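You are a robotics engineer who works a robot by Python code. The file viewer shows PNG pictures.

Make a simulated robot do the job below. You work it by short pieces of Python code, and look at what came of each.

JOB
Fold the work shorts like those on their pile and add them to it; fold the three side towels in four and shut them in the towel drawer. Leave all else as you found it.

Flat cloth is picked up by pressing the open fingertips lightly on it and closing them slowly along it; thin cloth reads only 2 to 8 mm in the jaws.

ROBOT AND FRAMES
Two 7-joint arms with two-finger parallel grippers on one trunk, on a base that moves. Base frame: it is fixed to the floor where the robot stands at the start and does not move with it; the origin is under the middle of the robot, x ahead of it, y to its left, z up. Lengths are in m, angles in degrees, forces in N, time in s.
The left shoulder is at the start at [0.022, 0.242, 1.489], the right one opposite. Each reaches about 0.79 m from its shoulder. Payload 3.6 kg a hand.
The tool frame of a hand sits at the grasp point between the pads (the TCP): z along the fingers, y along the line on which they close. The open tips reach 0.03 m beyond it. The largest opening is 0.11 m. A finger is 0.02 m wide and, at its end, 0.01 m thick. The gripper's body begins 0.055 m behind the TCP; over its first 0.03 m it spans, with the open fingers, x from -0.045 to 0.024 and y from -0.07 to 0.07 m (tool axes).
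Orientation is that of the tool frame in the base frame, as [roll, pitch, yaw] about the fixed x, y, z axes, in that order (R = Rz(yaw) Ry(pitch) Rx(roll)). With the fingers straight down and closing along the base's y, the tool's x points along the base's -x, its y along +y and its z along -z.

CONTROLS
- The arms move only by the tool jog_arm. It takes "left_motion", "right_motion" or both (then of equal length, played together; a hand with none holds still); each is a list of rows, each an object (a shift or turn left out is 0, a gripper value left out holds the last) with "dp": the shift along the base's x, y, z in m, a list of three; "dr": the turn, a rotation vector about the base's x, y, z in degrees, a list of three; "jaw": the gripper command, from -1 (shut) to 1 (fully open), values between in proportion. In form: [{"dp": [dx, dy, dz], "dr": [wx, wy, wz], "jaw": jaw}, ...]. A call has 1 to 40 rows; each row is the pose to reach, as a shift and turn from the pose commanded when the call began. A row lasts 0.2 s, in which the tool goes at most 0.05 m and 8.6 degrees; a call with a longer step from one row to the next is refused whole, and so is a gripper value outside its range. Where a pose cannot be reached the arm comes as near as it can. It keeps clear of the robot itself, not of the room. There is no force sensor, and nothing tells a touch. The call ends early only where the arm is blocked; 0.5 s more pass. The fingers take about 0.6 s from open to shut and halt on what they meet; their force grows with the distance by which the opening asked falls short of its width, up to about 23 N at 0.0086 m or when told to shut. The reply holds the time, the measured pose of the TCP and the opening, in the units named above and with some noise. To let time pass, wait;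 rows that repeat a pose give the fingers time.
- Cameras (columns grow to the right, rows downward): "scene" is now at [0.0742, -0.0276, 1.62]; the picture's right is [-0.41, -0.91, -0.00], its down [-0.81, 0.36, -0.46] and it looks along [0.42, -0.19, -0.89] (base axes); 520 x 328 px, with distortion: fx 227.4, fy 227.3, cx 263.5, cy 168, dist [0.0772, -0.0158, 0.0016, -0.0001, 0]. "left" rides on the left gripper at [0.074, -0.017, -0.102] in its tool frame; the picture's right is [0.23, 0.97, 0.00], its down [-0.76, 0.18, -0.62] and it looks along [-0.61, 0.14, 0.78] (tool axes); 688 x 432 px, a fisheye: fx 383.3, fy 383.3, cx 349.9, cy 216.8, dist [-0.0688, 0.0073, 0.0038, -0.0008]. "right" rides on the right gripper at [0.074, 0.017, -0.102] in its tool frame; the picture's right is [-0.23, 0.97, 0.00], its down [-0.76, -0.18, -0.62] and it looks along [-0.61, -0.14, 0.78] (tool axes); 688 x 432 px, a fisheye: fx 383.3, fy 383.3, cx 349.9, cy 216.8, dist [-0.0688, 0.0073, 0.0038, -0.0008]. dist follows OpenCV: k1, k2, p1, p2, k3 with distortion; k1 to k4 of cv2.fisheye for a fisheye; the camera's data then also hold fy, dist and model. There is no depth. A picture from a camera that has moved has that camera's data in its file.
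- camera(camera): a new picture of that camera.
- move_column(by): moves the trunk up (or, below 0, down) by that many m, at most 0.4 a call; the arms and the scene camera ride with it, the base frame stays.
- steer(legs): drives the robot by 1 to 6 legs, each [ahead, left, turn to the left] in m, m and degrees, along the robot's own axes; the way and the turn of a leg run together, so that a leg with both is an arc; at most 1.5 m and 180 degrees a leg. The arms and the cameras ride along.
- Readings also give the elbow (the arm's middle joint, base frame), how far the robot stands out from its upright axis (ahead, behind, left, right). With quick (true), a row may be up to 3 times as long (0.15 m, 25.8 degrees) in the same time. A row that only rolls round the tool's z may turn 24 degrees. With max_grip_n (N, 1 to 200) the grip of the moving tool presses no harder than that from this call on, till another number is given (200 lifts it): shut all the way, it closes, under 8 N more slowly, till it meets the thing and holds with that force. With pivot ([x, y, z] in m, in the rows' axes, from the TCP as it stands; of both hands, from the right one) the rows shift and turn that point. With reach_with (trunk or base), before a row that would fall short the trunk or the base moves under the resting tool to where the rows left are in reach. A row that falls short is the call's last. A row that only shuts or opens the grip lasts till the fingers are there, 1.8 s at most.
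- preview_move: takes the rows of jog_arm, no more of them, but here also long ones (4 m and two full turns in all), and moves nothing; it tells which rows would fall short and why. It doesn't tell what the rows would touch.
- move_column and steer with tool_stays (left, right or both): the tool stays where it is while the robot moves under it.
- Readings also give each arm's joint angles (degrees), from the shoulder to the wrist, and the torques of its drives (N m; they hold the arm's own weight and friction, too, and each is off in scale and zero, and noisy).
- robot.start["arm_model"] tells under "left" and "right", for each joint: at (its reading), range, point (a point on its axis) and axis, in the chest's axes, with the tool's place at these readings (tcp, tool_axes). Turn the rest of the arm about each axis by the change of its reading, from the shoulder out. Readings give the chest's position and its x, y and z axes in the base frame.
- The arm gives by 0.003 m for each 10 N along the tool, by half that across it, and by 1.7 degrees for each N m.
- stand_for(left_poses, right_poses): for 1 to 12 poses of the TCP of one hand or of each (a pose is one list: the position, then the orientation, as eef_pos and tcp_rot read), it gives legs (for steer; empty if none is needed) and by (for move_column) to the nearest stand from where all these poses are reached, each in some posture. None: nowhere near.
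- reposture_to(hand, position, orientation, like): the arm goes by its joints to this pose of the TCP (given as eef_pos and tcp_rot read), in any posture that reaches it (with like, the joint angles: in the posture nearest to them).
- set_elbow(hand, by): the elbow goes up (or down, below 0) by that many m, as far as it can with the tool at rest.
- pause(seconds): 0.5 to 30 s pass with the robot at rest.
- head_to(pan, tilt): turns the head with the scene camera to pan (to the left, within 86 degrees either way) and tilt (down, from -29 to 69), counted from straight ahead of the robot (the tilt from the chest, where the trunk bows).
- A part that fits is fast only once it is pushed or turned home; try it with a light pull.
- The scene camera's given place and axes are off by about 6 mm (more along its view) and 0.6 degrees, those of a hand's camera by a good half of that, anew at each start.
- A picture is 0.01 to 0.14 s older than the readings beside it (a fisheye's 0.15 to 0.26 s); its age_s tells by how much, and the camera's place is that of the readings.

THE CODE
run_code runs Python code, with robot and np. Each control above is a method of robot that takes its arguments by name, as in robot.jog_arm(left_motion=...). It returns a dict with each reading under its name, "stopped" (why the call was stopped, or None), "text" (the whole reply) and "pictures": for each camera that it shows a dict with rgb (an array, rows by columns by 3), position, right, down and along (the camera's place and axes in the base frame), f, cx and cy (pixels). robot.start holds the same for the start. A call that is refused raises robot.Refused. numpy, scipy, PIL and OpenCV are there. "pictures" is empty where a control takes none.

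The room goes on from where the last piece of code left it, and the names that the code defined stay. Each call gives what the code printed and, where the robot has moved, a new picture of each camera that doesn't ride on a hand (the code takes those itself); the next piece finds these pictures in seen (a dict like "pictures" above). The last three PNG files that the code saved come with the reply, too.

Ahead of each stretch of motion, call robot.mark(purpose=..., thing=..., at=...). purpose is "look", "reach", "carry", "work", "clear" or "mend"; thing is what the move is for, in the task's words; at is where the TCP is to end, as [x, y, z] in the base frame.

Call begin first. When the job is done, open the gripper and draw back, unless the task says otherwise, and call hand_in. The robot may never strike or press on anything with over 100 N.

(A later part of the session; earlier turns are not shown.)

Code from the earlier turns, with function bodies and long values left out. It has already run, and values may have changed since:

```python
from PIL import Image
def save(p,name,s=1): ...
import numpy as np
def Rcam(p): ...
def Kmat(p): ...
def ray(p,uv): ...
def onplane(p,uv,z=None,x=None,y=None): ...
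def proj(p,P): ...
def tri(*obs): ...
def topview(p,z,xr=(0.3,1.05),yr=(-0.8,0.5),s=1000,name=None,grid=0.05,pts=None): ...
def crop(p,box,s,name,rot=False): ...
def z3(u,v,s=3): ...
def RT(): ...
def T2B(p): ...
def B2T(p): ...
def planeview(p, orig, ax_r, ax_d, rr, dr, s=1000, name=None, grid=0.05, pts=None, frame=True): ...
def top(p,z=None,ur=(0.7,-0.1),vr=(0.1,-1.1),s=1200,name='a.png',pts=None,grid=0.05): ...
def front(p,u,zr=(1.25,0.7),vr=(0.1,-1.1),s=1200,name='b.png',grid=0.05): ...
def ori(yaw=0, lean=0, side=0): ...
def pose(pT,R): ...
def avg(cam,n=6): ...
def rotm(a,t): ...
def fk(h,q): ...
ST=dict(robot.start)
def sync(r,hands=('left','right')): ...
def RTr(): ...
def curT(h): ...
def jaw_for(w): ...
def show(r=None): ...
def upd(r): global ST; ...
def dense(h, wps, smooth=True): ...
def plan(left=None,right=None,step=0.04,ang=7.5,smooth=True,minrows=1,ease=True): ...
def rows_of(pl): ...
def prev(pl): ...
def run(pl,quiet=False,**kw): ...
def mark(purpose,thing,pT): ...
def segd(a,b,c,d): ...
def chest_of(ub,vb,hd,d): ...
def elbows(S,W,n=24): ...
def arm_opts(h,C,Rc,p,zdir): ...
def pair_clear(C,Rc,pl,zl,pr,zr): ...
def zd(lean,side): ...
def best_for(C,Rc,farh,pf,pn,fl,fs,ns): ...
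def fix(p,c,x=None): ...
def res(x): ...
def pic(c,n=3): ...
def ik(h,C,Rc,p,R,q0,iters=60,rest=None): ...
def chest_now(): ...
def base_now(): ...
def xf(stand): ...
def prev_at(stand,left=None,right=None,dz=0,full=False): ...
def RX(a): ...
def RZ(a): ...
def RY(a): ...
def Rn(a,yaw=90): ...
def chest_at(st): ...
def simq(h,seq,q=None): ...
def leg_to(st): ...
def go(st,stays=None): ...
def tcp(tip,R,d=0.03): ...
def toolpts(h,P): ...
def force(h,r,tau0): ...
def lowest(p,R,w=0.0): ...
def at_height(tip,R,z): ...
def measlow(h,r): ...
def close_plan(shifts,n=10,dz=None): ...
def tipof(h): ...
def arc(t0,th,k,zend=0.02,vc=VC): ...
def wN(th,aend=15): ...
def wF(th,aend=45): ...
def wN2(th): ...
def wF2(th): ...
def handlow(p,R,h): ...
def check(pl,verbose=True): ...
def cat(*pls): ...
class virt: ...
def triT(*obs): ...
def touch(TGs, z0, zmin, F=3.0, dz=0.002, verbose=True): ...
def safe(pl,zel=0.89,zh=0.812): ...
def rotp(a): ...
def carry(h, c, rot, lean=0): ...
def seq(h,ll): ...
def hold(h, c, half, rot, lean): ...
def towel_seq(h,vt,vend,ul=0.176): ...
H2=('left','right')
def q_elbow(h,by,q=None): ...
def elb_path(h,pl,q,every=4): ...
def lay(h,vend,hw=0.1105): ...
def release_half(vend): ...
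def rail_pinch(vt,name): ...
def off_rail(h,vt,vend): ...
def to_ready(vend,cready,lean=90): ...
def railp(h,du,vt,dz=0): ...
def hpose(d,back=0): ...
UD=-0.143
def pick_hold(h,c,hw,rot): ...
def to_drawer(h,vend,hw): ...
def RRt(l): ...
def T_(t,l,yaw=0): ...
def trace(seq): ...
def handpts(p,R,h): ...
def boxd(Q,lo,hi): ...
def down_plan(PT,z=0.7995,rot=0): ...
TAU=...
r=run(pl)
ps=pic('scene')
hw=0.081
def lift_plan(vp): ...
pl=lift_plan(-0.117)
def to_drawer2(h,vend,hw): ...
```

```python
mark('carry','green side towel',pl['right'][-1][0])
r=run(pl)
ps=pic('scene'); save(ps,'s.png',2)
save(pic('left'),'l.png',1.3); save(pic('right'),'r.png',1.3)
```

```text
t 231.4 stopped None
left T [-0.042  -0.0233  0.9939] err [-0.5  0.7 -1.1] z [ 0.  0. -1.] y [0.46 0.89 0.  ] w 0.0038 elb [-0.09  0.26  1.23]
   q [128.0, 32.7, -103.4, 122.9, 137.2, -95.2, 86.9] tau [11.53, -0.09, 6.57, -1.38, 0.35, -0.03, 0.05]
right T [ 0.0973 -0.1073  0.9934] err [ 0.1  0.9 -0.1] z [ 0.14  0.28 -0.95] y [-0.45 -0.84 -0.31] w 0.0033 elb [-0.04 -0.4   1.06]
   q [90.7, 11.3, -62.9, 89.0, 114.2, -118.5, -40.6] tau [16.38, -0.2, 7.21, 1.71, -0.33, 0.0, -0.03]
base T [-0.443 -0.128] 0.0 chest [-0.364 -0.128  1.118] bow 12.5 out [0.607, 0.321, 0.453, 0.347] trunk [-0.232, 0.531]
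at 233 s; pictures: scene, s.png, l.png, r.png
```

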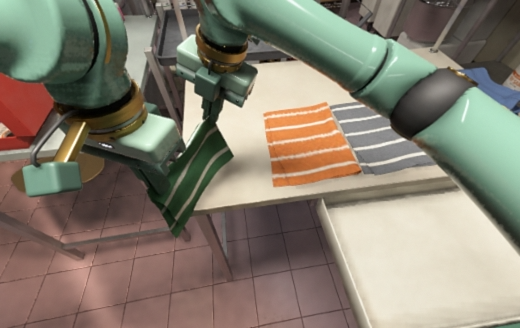

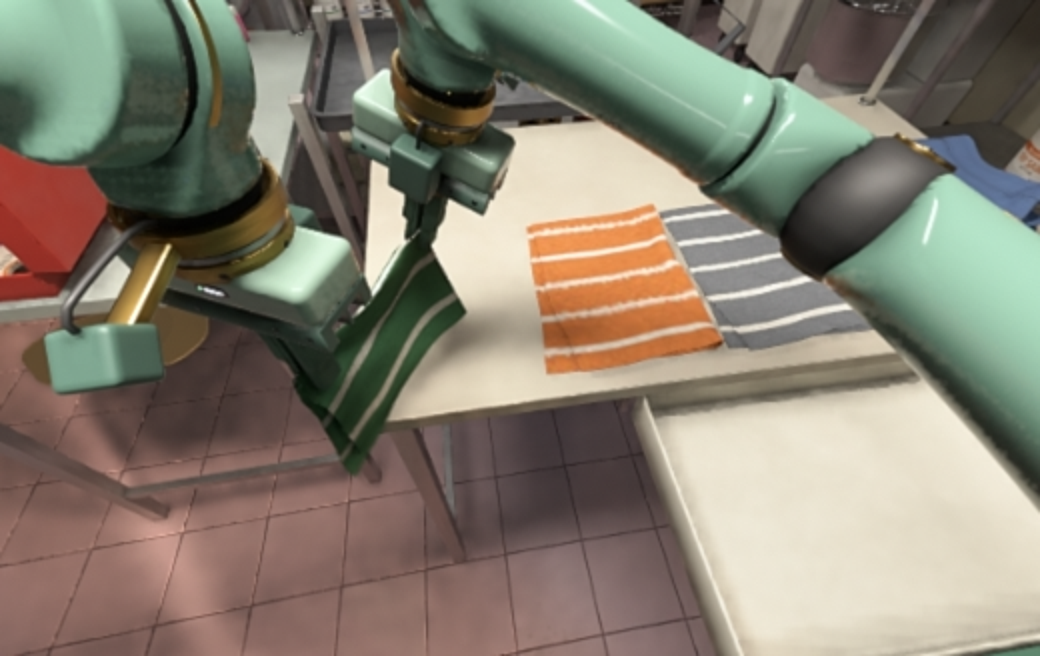

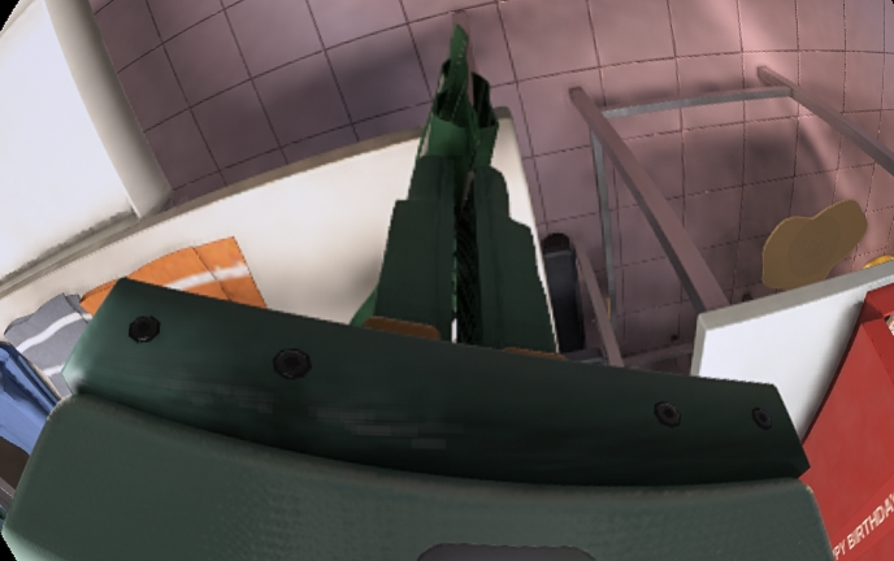

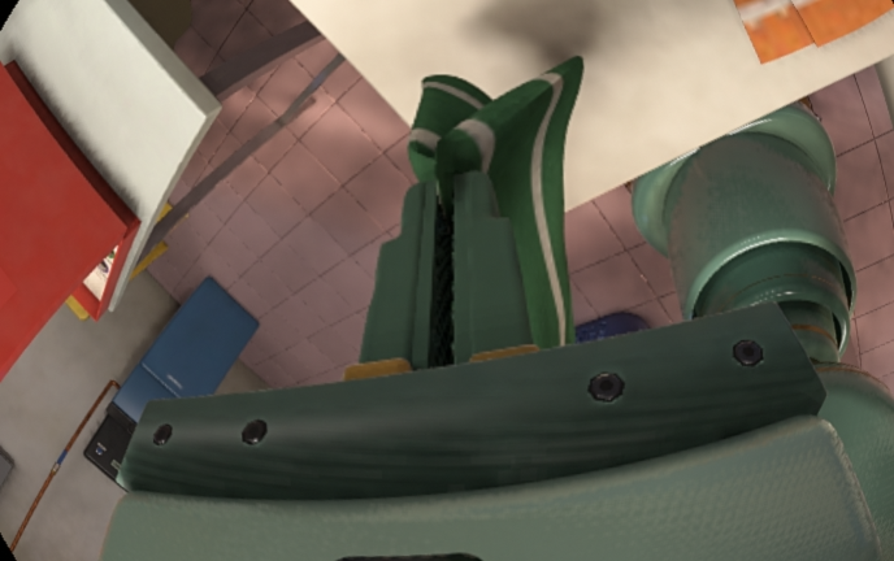

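```python
mark('carry','green side towel',[-0.06,-0.49,0.99])
r=go((-0.56,-0.52,5))
ps=pic('scene'); save(ps,'s.png',2)
pr=pic('right'); pl_=pic('left')
save(pl_,'l.png',1.3); save(pr,'r.png',1.3)
print(tipof('left'),tipof('right'))
```

```text
leg [-0.134 -0.387  5.   ] stopped None
t 236.4 stopped None
left T [-0.1695 -0.3765  0.995 ] err [0. 0. 0.] z [ 0.  0. -1.] y [0.39 0.92 0.  ] w 0.0038 elb [-0.24 -0.1   1.23]
   q [127.9, 32.7, -103.4, 122.8, 137.2, -95.3, 86.6] tau [12.28, -0.65, 6.32, -1.1, 0.25, -0.08, 0.12]
right T [-0.0221 -0.4481  0.9938] err [0. 0. 0.] z [ 0.12  0.29 -0.95] y [-0.37 -0.87 -0.31] w 0.0033 elb [-0.13 -0.76  1.06]
   q [90.5, 11.5, -63.0, 89.4, 113.7, -118.3, -40.5] tau [16.42, 0.05, 7.06, 2.2, -0.44, 0.0, 0.0]
base T [-0.559 -0.515] 5.3 chest [-0.481 -0.51   1.118] bow 12.4 out [0.606, 0.308, 0.452, 0.348] trunk [-0.232, 0.531]
[-0.16944388 -0.37648187  0.96500005] [-0.0185126  -0.4394293   0.96530088]
at 238 s; pictures: scene, s.png, l.png, r.png
```

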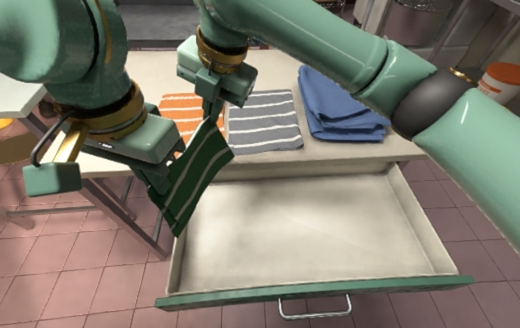

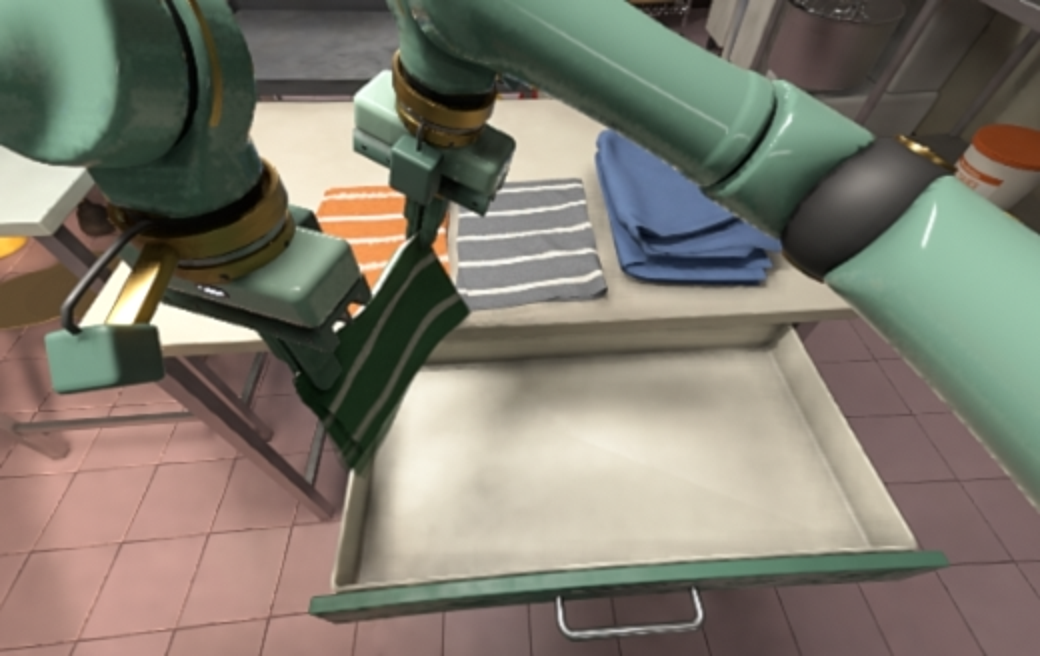

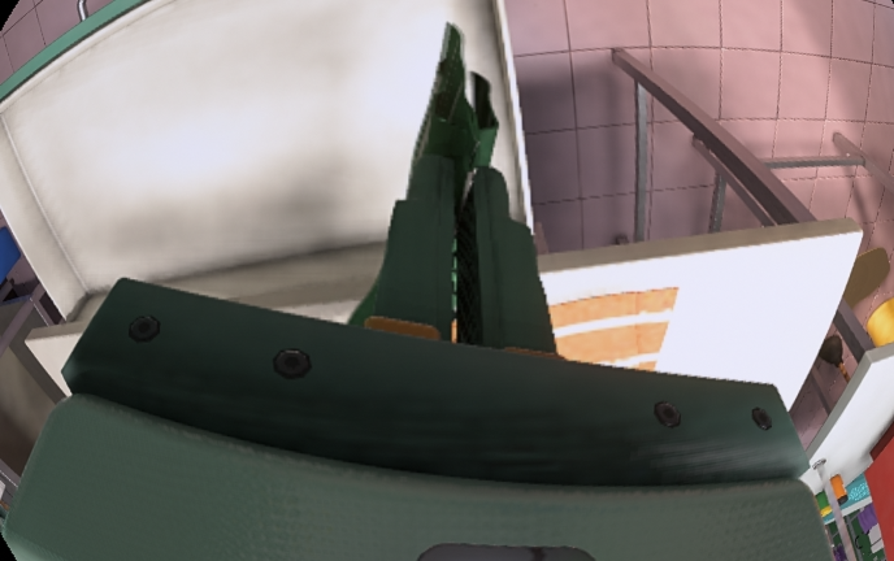

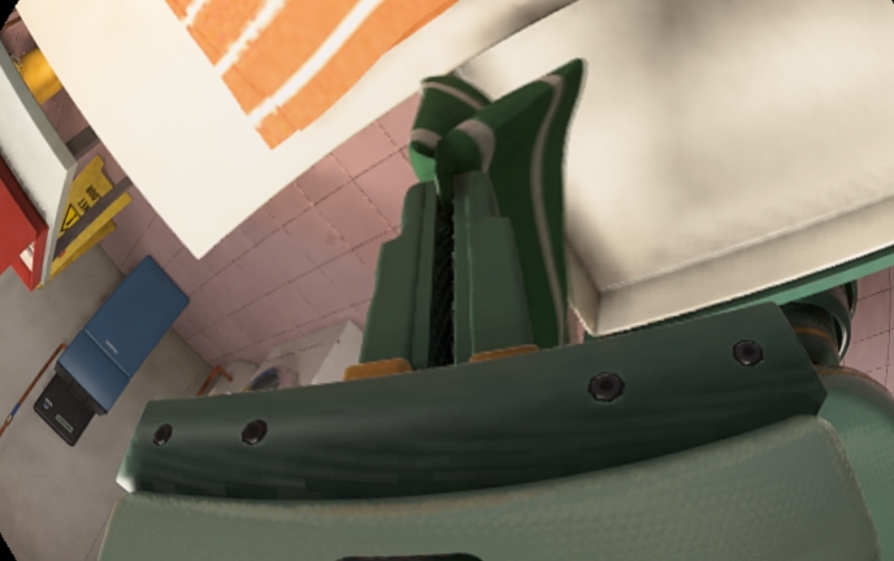

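```python
top(ps,z=0.76,ur=(0.08,-0.38),vr=(-0.28,-0.98),s=1400,name='a.png')
top(ps,z=0.70,ur=(0.08,-0.38),vr=(-0.28,-0.98),s=1400,name='b.png')
print('near-half fold corner',triT([(ps,(470/2,312/2)),(pr,(582/1.3,58/1.3))]) if False else '')
```

```text
near-half fold corner
at 238 s; pictures: a.png, b.png
```

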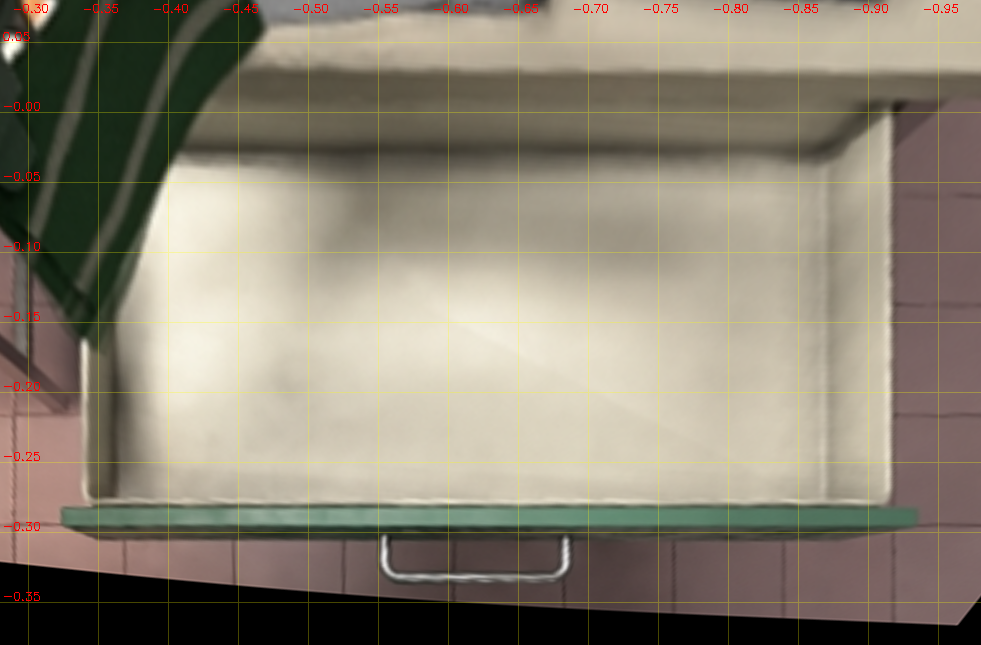

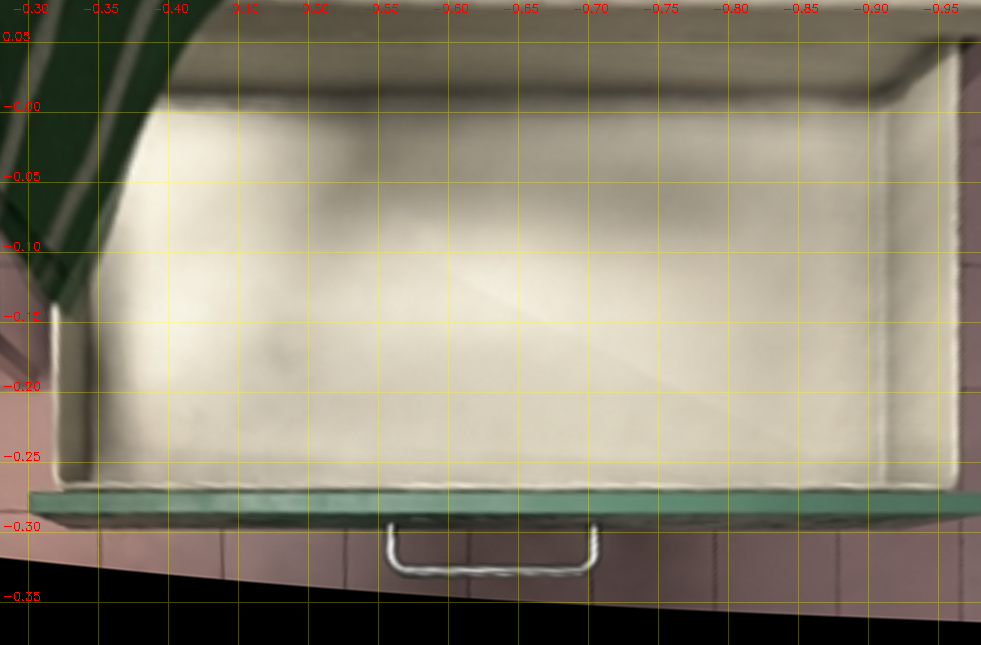

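```python
def tr2(*obs):
    X,e=tri(*[(p,np.array(uv,float)) for p,uv in obs]); return B2T(X).round(3),e
print('fold-side corner, -v half',tr2((ps,(470/2,312/2)),(pr,(583/1.3,58/1.3))))
print('open-side corner, -v half',tr2((ps,(353/2,471/2)),(pl_,(449/1.3,22/1.3))))
print(tipof('left'),tipof('right'))
```

```text
fold-side corner, -v half (array([-0.019, -0.477,  0.85 ]), array([0.0021, 0.0021]))
open-side corner, -v half (array([-0.206, -0.375,  0.856]), array([0.0011, 0.0011]))
[-0.16944388 -0.37648187  0.96500005] [-0.0185126  -0.4394293   0.96530088]
at 238 s; pictures: none, as the robot has not moved
```

```python
UD=-0.14
def to_drawer3(h,vend,hw):
    L=h=='left'
    return [hold(h,[UD+0.005,vend+0.13,0.915],hw,86,2 if L else 24)+(-1.0,),hold(h,[UD,vend+0.136,0.83],hw,90,5 if L else 25)+(-1.0,),hold(h,[UD,vend+0.098,0.803],hw,90,9 if L else 25)+(-1.0,),hold(h,[UD,vend+0.04,0.758],hw,90,15 if L else 21)+(-1.0,),hold(h,[UD,vend,0.722],hw,90,19)+(-1.0,)]
vend=-0.51
pl=plan(**{h:to_drawer3(h,vend,hw) for h in H2},step=[0.035,0.028,0.018,0.018,0.016],ang=7)
ok=safe(pl,zh=0.77)
print('table',min(boxd(handpts(p,R,'right'),[0,-0.99,0.76],[0.595,0,0.805]) for p,R,j in pl['right']),'panel',min(boxd(handpts(p,R,'left'),[-0.30,-0.93,0.68],[-0.277,-0.325,0.76]) for p,R,j in pl['left']))
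elb_path('left',pl,np.array(ST['left_joint angles']),3); elb_path('right',pl,np.array(ST['right_joint angles']),3)
if ok:
    mark('carry','green side towel',pl['right'][-1][0])
    r=run(pl)
    ps=pic('scene'); save(ps,'s.png',2)
    pr=pic('right'); pl_=pic('left')
    save(pl_,'l.png',1.3); save(pr,'r.png',1.3)
```

```text
rows 18 | every row is in reach
left lowest elbow [-0.181 -0.346  1.093] end [-0.18 -0.35  1.09] lowest hand part [-0.176 -0.604  0.78 ] q end [ 101.  -15. -124.   95.  117.  -89.  130.]
right lowest elbow [-0.219 -0.822  0.904] end [-0.22 -0.82  0.9 ] lowest hand part [-0.104 -0.604  0.78 ] q end [ 55.  22. -59.  93.  86. -99. -89.]
table 0.02379493654391407 panel 0.03751465455286285
left [[-0.25, -0.1, 1.23], [-0.23, -0.11, 1.22], [-0.2, -0.14, 1.17], [-0.18, -0.21, 1.16], [-0.17, -0.27, 1.13], [-0.17, -0.32, 1.11], [-0.18, -0.35, 1.09]] [ 101.  -15. -124.   95.  117.  -89.  130.] 0.0002
right [[-0.13, -0.75, 1.05], [-0.15, -0.73, 0.99], [-0.18, -0.72, 0.95], [-0.19, -0.76, 0.93], [-0.2, -0.79, 0.92], [-0.21, -0.81, 0.91], [-0.22, -0.82, 0.9]] [ 55.  22. -59.  93.  86. -99. -89.] 0.0001
t 242.5 stopped None
left T [-0.2207 -0.5179  0.7496] err [ 0.3  1.9 -0.8] z [-0.    0.33 -0.95] y [0.   0.95 0.33] w 0.0038 elb [-0.18 -0.33  1.07]
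   q [97.2, -12.9, -120.9, 94.6, 115.5, -95.0, 132.5] tau [12.2, -0.47, 6.24, 1.21, 0.08, -0.13, 0.09]
right T [-0.0587 -0.5193  0.7497] err [ 0.3  0.4 -0.7] z [ 0.    0.33 -0.95] y [ 0.01 -0.95 -0.33] w 0.0033 elb [-0.22 -0.82  0.91]
   q [55.6, 22.4, -59.7, 93.5, 86.7, -98.2, -89.1] tau [13.16, -0.1, 5.59, 6.43, 0.0, 0.17, 0.06]
base T [-0.558 -0.515] 5.3 chest [-0.48  -0.508  1.12 ] bow 12.4 out [0.592, 0.308, 0.306, 0.411] trunk [-0.232, 0.531]
at 243 s; pictures: scene, s.png, l.png, r.png
```

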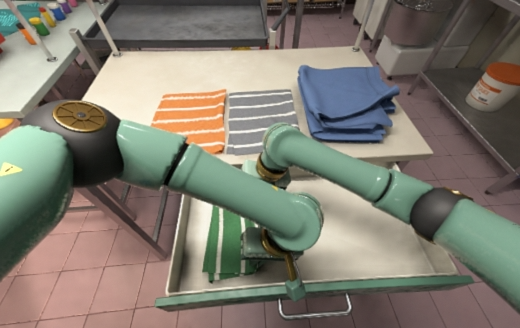

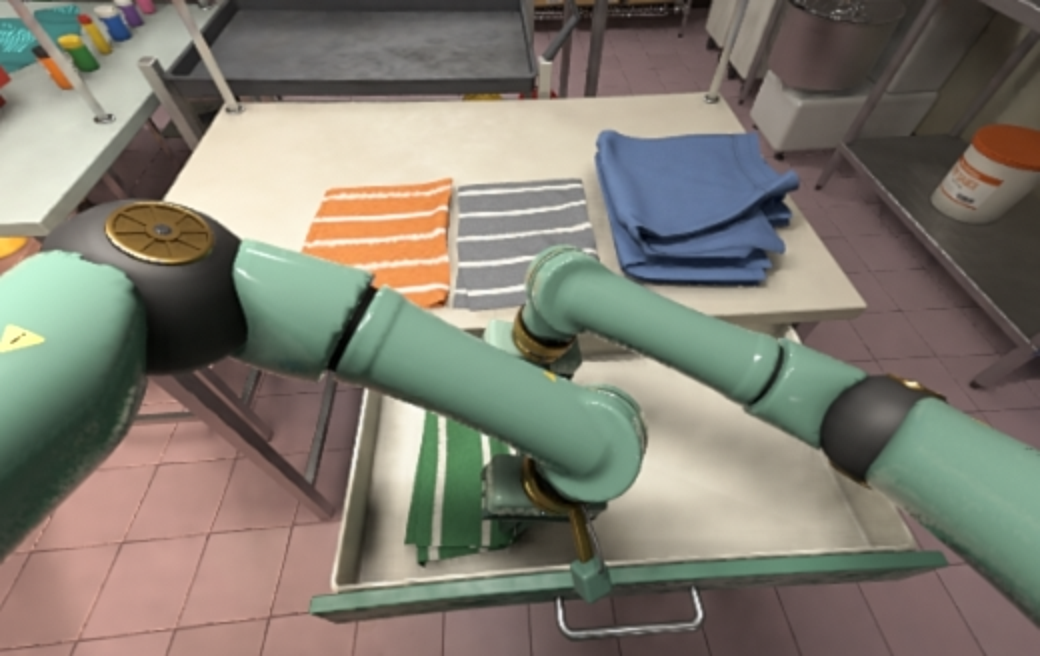

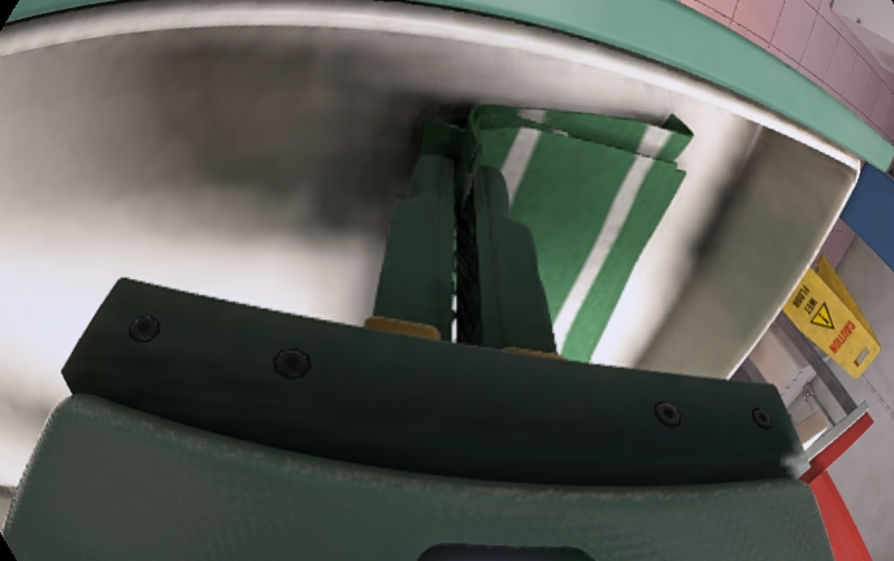

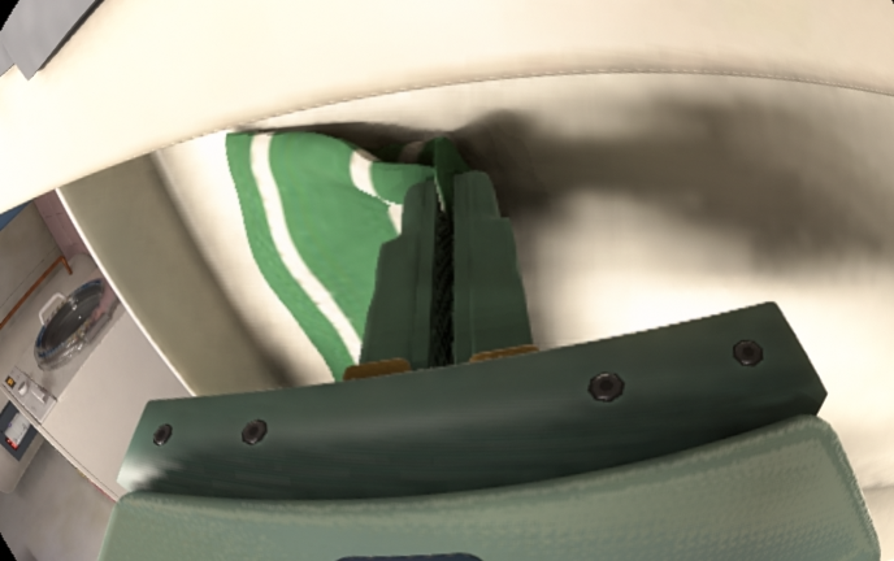

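```python
def zoom(p,box,k,name,g=1.0):
    im=p['rgb'][box[1]:box[3],box[0]:box[2]].astype(float)/255
    Image.fromarray((np.clip(im,0,1)**g*255).astype(np.uint8)).resize(((box[2]-box[0])*k,(box[3]-box[1])*k),Image.BICUBIC).save(name)
pr=pic('right',6); pl_=pic('left',6)
zoom(pr,(150,70,400,230),4,'r.png',0.6)
zoom(pl_,(300,60,560,220),4,'l.png',0.6)
top(pr,z=0.705,ur=(0.02,-0.28),vr=(-0.33,-0.62),s=2400,name='t.png')
```

```text
at 243 s; pictures: r.png, l.png, t.png
```

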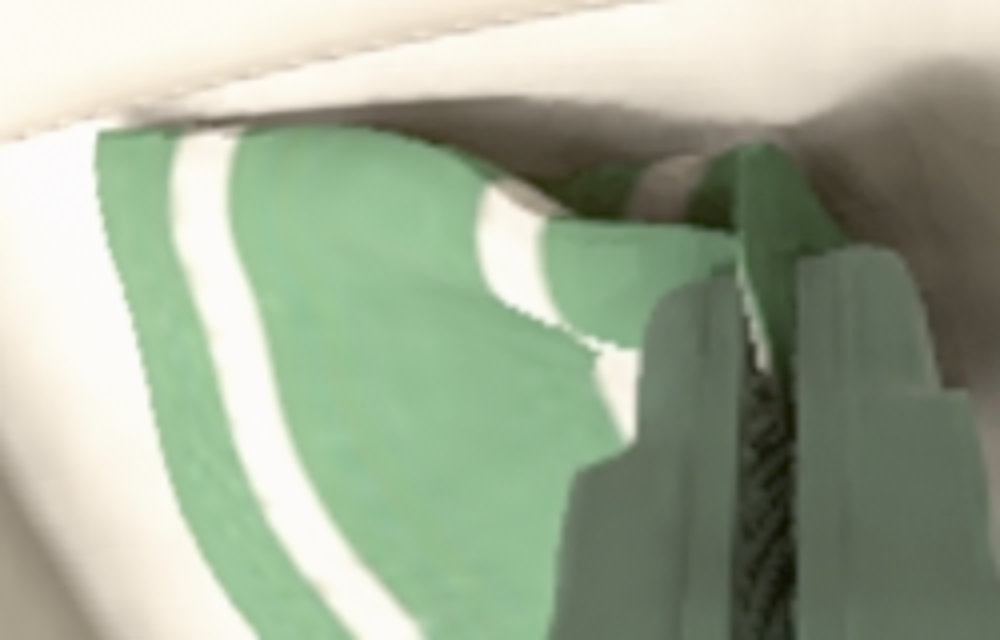

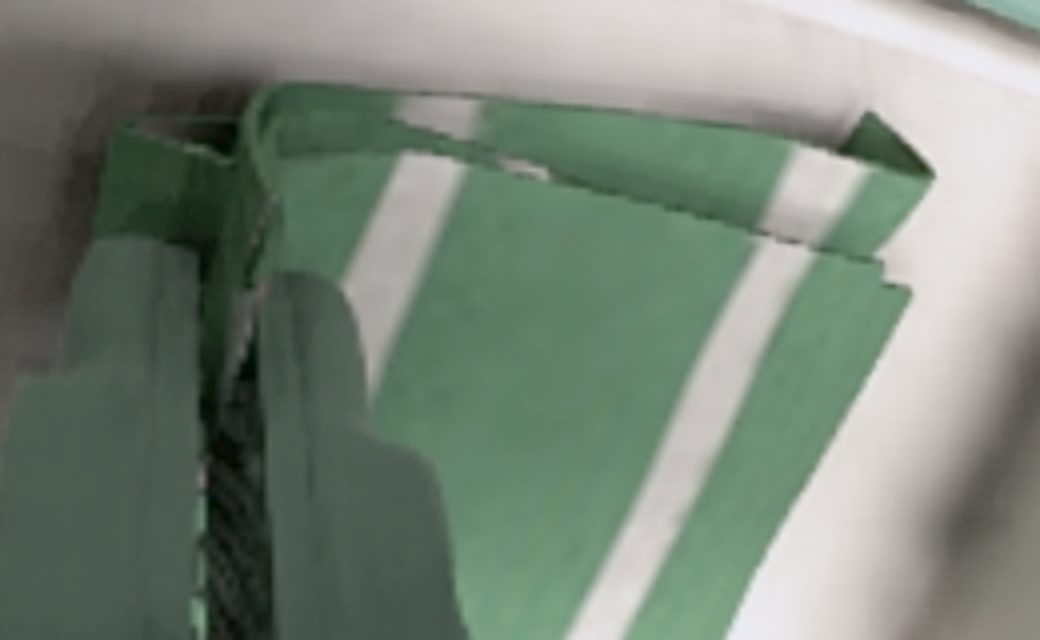

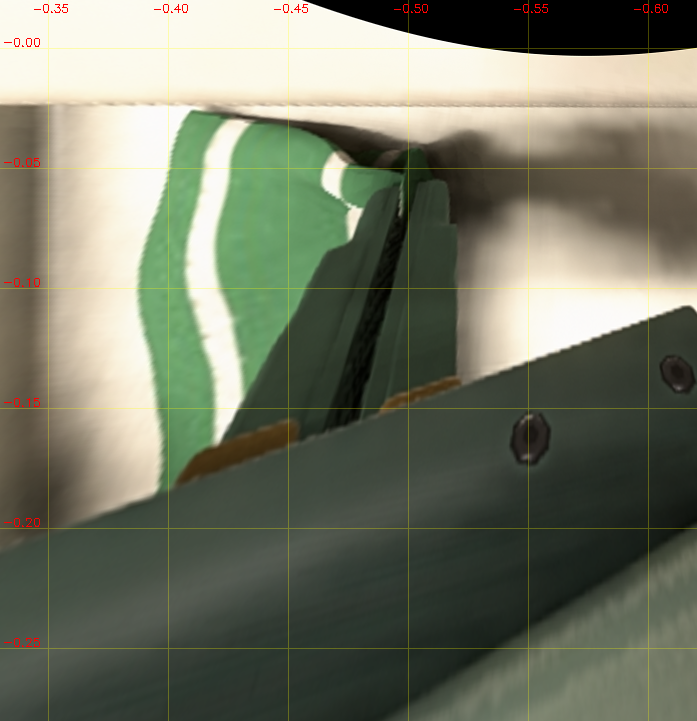

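```python
vend=-0.55
pl=plan(**{h:[hold(h,[UD,-0.53,0.738],hw,90,19)+(-1.0,),hold(h,[UD,vend,0.722],hw,90,19)+(-1.0,)] for h in H2},step=0.012,ease=False)
if safe(pl,zh=0.77,zel=0.87):
    mark('work','green side towel',pl['right'][-1][0])
    r=run(pl)
    pr=pic('right',6); pl_=pic('left',6)
    zoom(pr,(150,70,400,230),4,'r.png',0.6)
    zoom(pl_,(300,60,560,220),4,'l.png',0.6)
    top(pr,z=0.705,ur=(0.02,-0.28),vr=(-0.33,-0.62),s=2400,name='t.png')
```

```text
rows 5 | every row is in reach
left lowest elbow [-0.191 -0.368  1.067] end [-0.19 -0.37  1.07] lowest hand part [-0.176 -0.644  0.78 ] q end [  95.  -20. -120.   86.  119.  -97.  131.]
right lowest elbow [-0.228 -0.856  0.911] end [-0.23 -0.86  0.91] lowest hand part [-0.104 -0.644  0.78 ] q end [ 54.  29. -58.  97.  89. -98. -92.]
t 244.7 stopped None
left T [-0.2221 -0.559   0.7497] err [-1.1  0.8 -0.7] z [-0.    0.33 -0.95] y [0.   0.95 0.33] w 0.0038 elb [-0.19 -0.36  1.05]
   q [92.1, -17.5, -116.6, 86.3, 117.0, -102.4, 133.6] tau [11.58, -2.51, 6.62, 1.21, 0.2, -0.18, 0.06]
right T [-0.0587 -0.559   0.751 ] err [0.3 0.8 0.6] z [ 0.    0.33 -0.95] y [ 0.01 -0.95 -0.33] w 0.0033 elb [-0.23 -0.86  0.91]
   q [54.0, 28.6, -57.9, 97.4, 88.9, -97.8, -91.6] tau [13.31, 0.7, 5.38, 6.03, 0.09, 0.14, 0.0]
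base T [-0.558 -0.515] 5.3 chest [-0.48  -0.509  1.118] bow 12.5 out [0.588, 0.308, 0.309, 0.445] trunk [-0.232, 0.531]
at 245 s; pictures: scene, r.png, l.png, t.png
```

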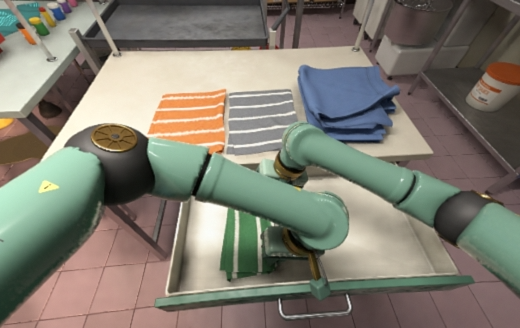

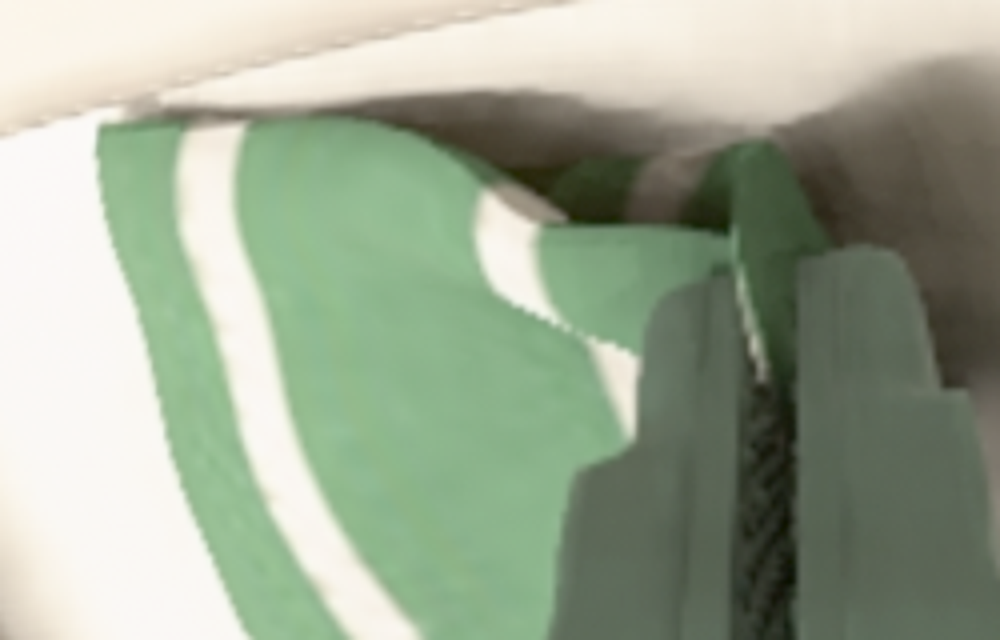

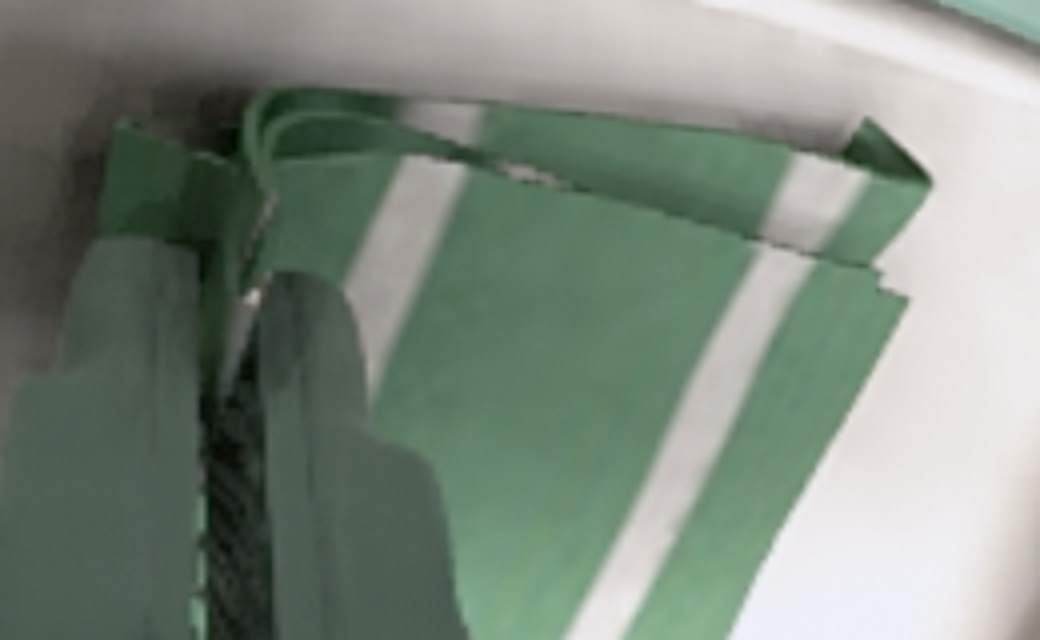

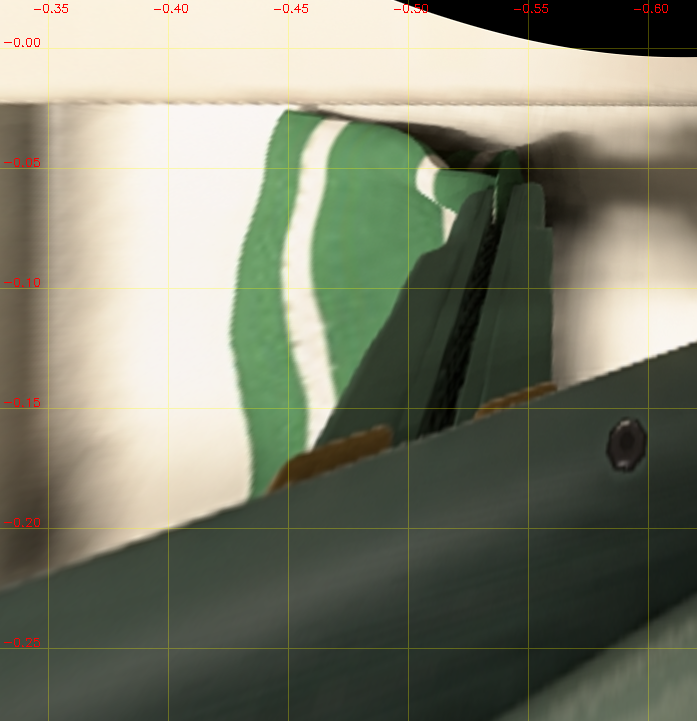

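```python
print('shelf foot',B2T(onplane(ps,(988/2,385/2),z=0)).round(2),B2T(onplane(ps,(818/2,188/2),z=0)).round(2))
def hd(h,v,z,ll,lr,rot=90,u=None): return hold(h,[UD if u is None else u,v,z],hw,rot,ll if h=='left' else lr)+(-1.0,)
def sweep(h): return [hd(h,-0.288,0.835,0,25),hd(h,-0.345,0.797,3,25),hd(h,-0.405,0.765,9,23),hd(h,-0.46,0.737,15,20),hd(h,-0.52,0.732,19,19)]
pl=plan(**{h:[hd(h,-0.525,0.80,14,22),hd(h,-0.44,0.895,7,25),hd(h,-0.31,0.897,0,25)]+sweep(h) for h in H2},step=[0.03,0.035,0.035,0.028,0.022,0.022,0.02,0.02],ang=7)
ok=safe(pl,zh=0.77,zel=0.87)
print('table',min(boxd(handpts(p,R,'right'),[0,-0.99,0.76],[0.595,0,0.805]) for p,R,j in pl['right']),'panel',min(boxd(handpts(p,R,'left'),[-0.30,-0.93,0.68],[-0.277,-0.325,0.76]) for p,R,j in pl['left']),'wall',min(boxd(handpts(p,R,h),[-0.28,-0.345,0.68],[0.02,-0.336,0.76]) for h in H2 for p,R,j in pl[h]))
elb_path('left',pl,np.array(ST['left_joint angles']),4); elb_path('right',pl,np.array(ST['right_joint angles']),4)
```

```text
shelf foot [ 0.3  -2.01  0.  ] [ 1.33 -1.97  0.  ]
rows 27 | every row is in reach
left lowest elbow [-0.185 -0.321  1.037] end [-0.18 -0.32  1.04] lowest hand part [-0.176 -0.614  0.79 ] q end [  90.  -10. -112.   94.  115. -110.  138.]
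right lowest elbow [-0.224 -0.859  0.916] end [-0.21 -0.84  0.92] lowest hand part [-0.104 -0.604  0.789] q end [ 59.  26. -63.  96.  90. -96. -88.]
table 0.033767250642703805 panel 0.04357677671076012 wall 0.0282472919084388
left [[-0.19, -0.35, 1.06], [-0.17, -0.26, 1.14], [-0.22, -0.11, 1.16], [-0.3, -0.01, 1.11], [-0.24, -0.08, 1.07], [-0.19, -0.18, 1.05], [-0.18, -0.29, 1.04], [-0.18, -0.32, 1.04]] [  90.  -10. -112.   94.  115. -110.  138.] 0.0003
right [[-0.22, -0.86, 0.92], [-0.18, -0.83, 0.96], [-0.15, -0.73, 1.0], [-0.17, -0.64, 0.99], [-0.18, -0.7, 0.95], [-0.19, -0.76, 0.93], [-0.2, -0.82, 0.92], [-0.21, -0.84, 0.92]] [ 59.  26. -63.  96.  90. -96. -88.] 0.0001
at 245 s; pictures: scene
```

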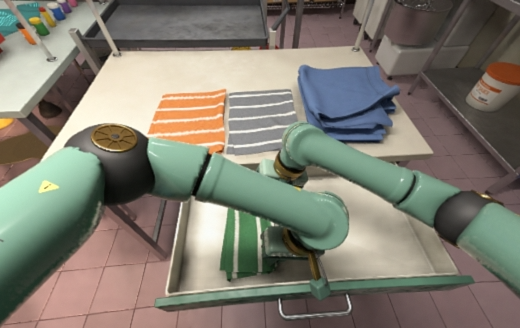

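```python
if ok:
    mark('mend','green side towel',pl['right'][-1][0])
    r=run(pl)
    pr=pic('right',6); pl_=pic('left',6)
    zoom(pr,(150,70,400,230),4,'r.png',0.6)
    zoom(pl_,(300,60,560,220),4,'l.png',0.6)
    top(pr,z=0.705,ur=(0.02,-0.28),vr=(-0.33,-0.62),s=2400,name='t.png')
```

```text
t 251.0 stopped None
left T [-0.2212 -0.5288  0.7603] err [-0.2  1.  -0.1] z [ 0.    0.32 -0.95] y [0.   0.95 0.32] w 0.0038 elb [-0.18 -0.32  1.03]
   q [89.7, -9.9, -112.0, 94.3, 115.1, -109.6, 138.4] tau [11.92, -2.1, 6.75, 1.89, 0.09, -0.18, 0.07]
right T [-0.0591 -0.5287  0.7599] err [-0.1  1.1 -0.5] z [-0.    0.33 -0.95] y [ 0.   -0.95 -0.33] w 0.0033 elb [-0.21 -0.84  0.92]
   q [59.0, 25.7, -63.3, 95.7, 89.8, -95.9, -87.9] tau [13.89, -0.19, 6.03, 5.52, 0.06, 0.2, 0.03]
base T [-0.558 -0.515] 5.3 chest [-0.48  -0.509  1.118] bow 12.5 out [0.591, 0.308, 0.304, 0.427] trunk [-0.232, 0.531]
at 251 s; pictures: scene, r.png, l.png, t.png
```

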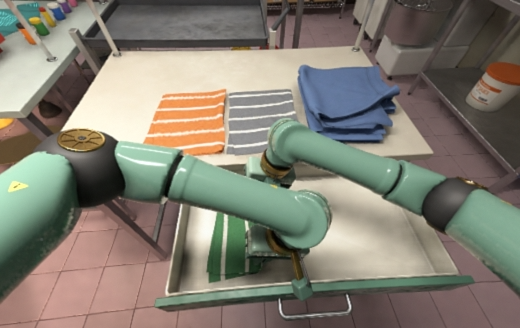

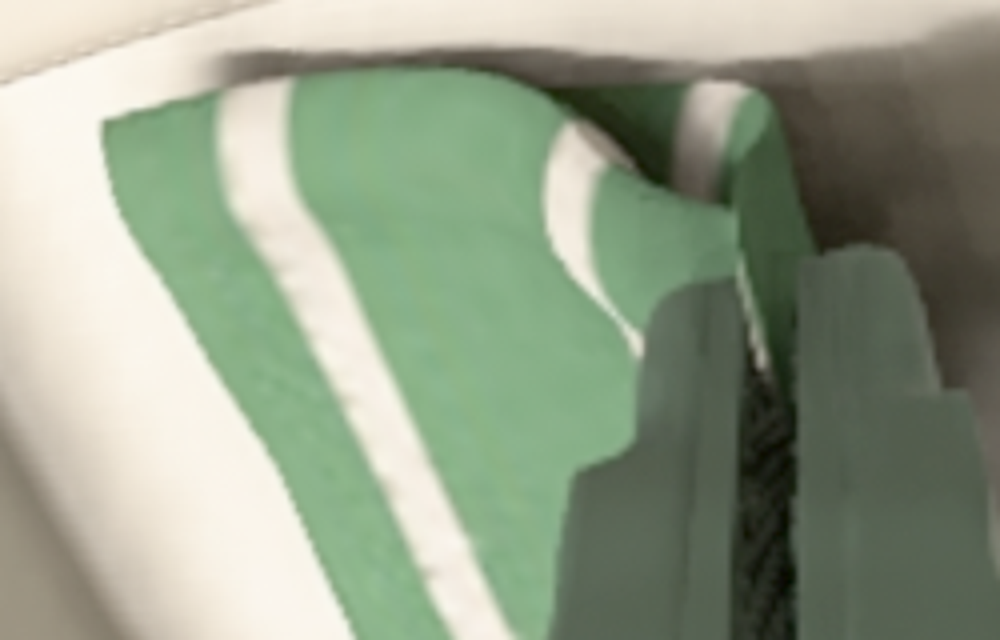

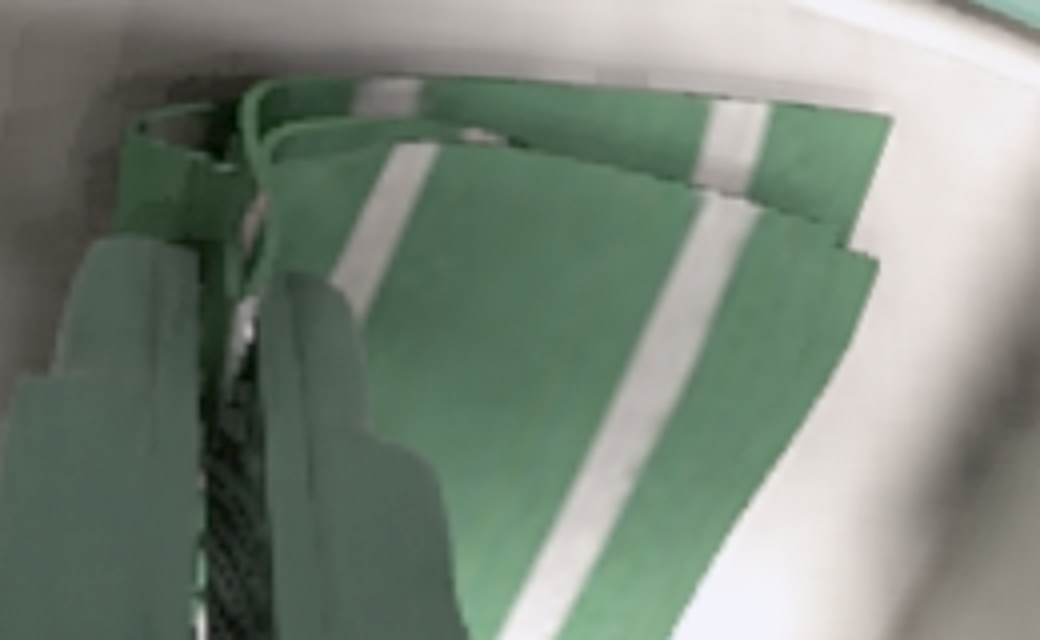

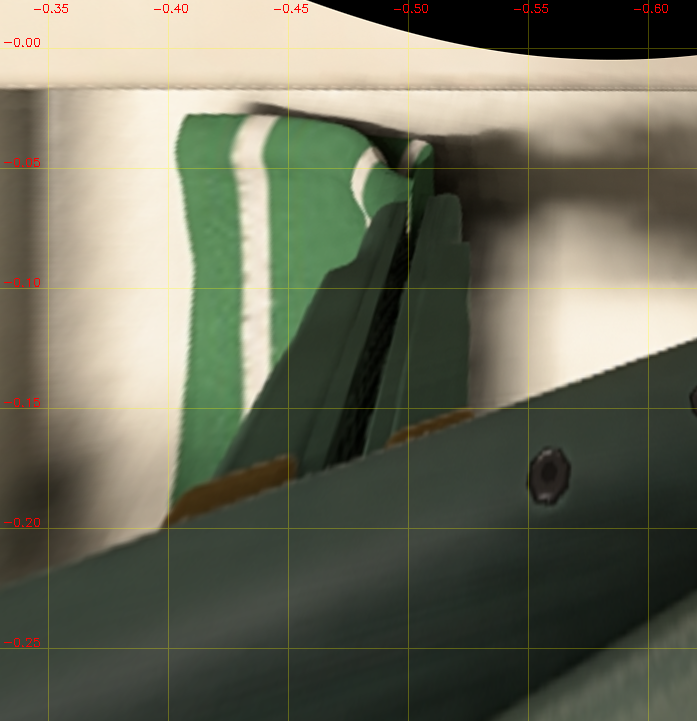

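```python
mark('carry','green side towel',[-0.059,-0.825,0.76])
b=base_now()
r=go((b[0],b[1]-0.295,b[2]))
print(tipof('left'),tipof('right'))
ps=pic('scene'); save(ps,'s.png',2)
pr=pic('right',4); pl_=pic('left',4)
save(pl_,'l.png',1.3); save(pr,'r.png',1.3)
```

```text
leg [-0.027 -0.294  0.   ] stopped None
t 253.5 stopped None
left T [-0.2215 -0.822   0.7609] err [0. 0. 0.] z [ 0.    0.32 -0.95] y [0.   0.95 0.32] w 0.0038 elb [-0.19 -0.62  1.04]
   q [89.7, -10.0, -111.9, 94.1, 115.1, -109.6, 138.3] tau [11.72, -2.35, 6.58, 1.41, 0.17, -0.29, 0.08]
right T [-0.0614 -0.8229  0.7603] err [0. 0. 0.] z [-0.    0.33 -0.94] y [ 0.   -0.94 -0.33] w 0.0033 elb [-0.21 -1.13  0.92]
   q [59.1, 25.7, -63.3, 95.7, 89.8, -95.9, -87.9] tau [13.47, 0.09, 6.31, 5.71, 0.06, 0.3, -0.04]
base T [-0.56  -0.804] 5.2 chest [-0.482 -0.803  1.119] bow 12.4 out [0.591, 0.315, 0.303, 0.427] trunk [-0.232, 0.531]
[-0.22147073 -0.81236884  0.73250052] [-0.06154667 -0.81309807  0.73195171]
at 254 s; pictures: scene, s.png, l.png, r.png
```

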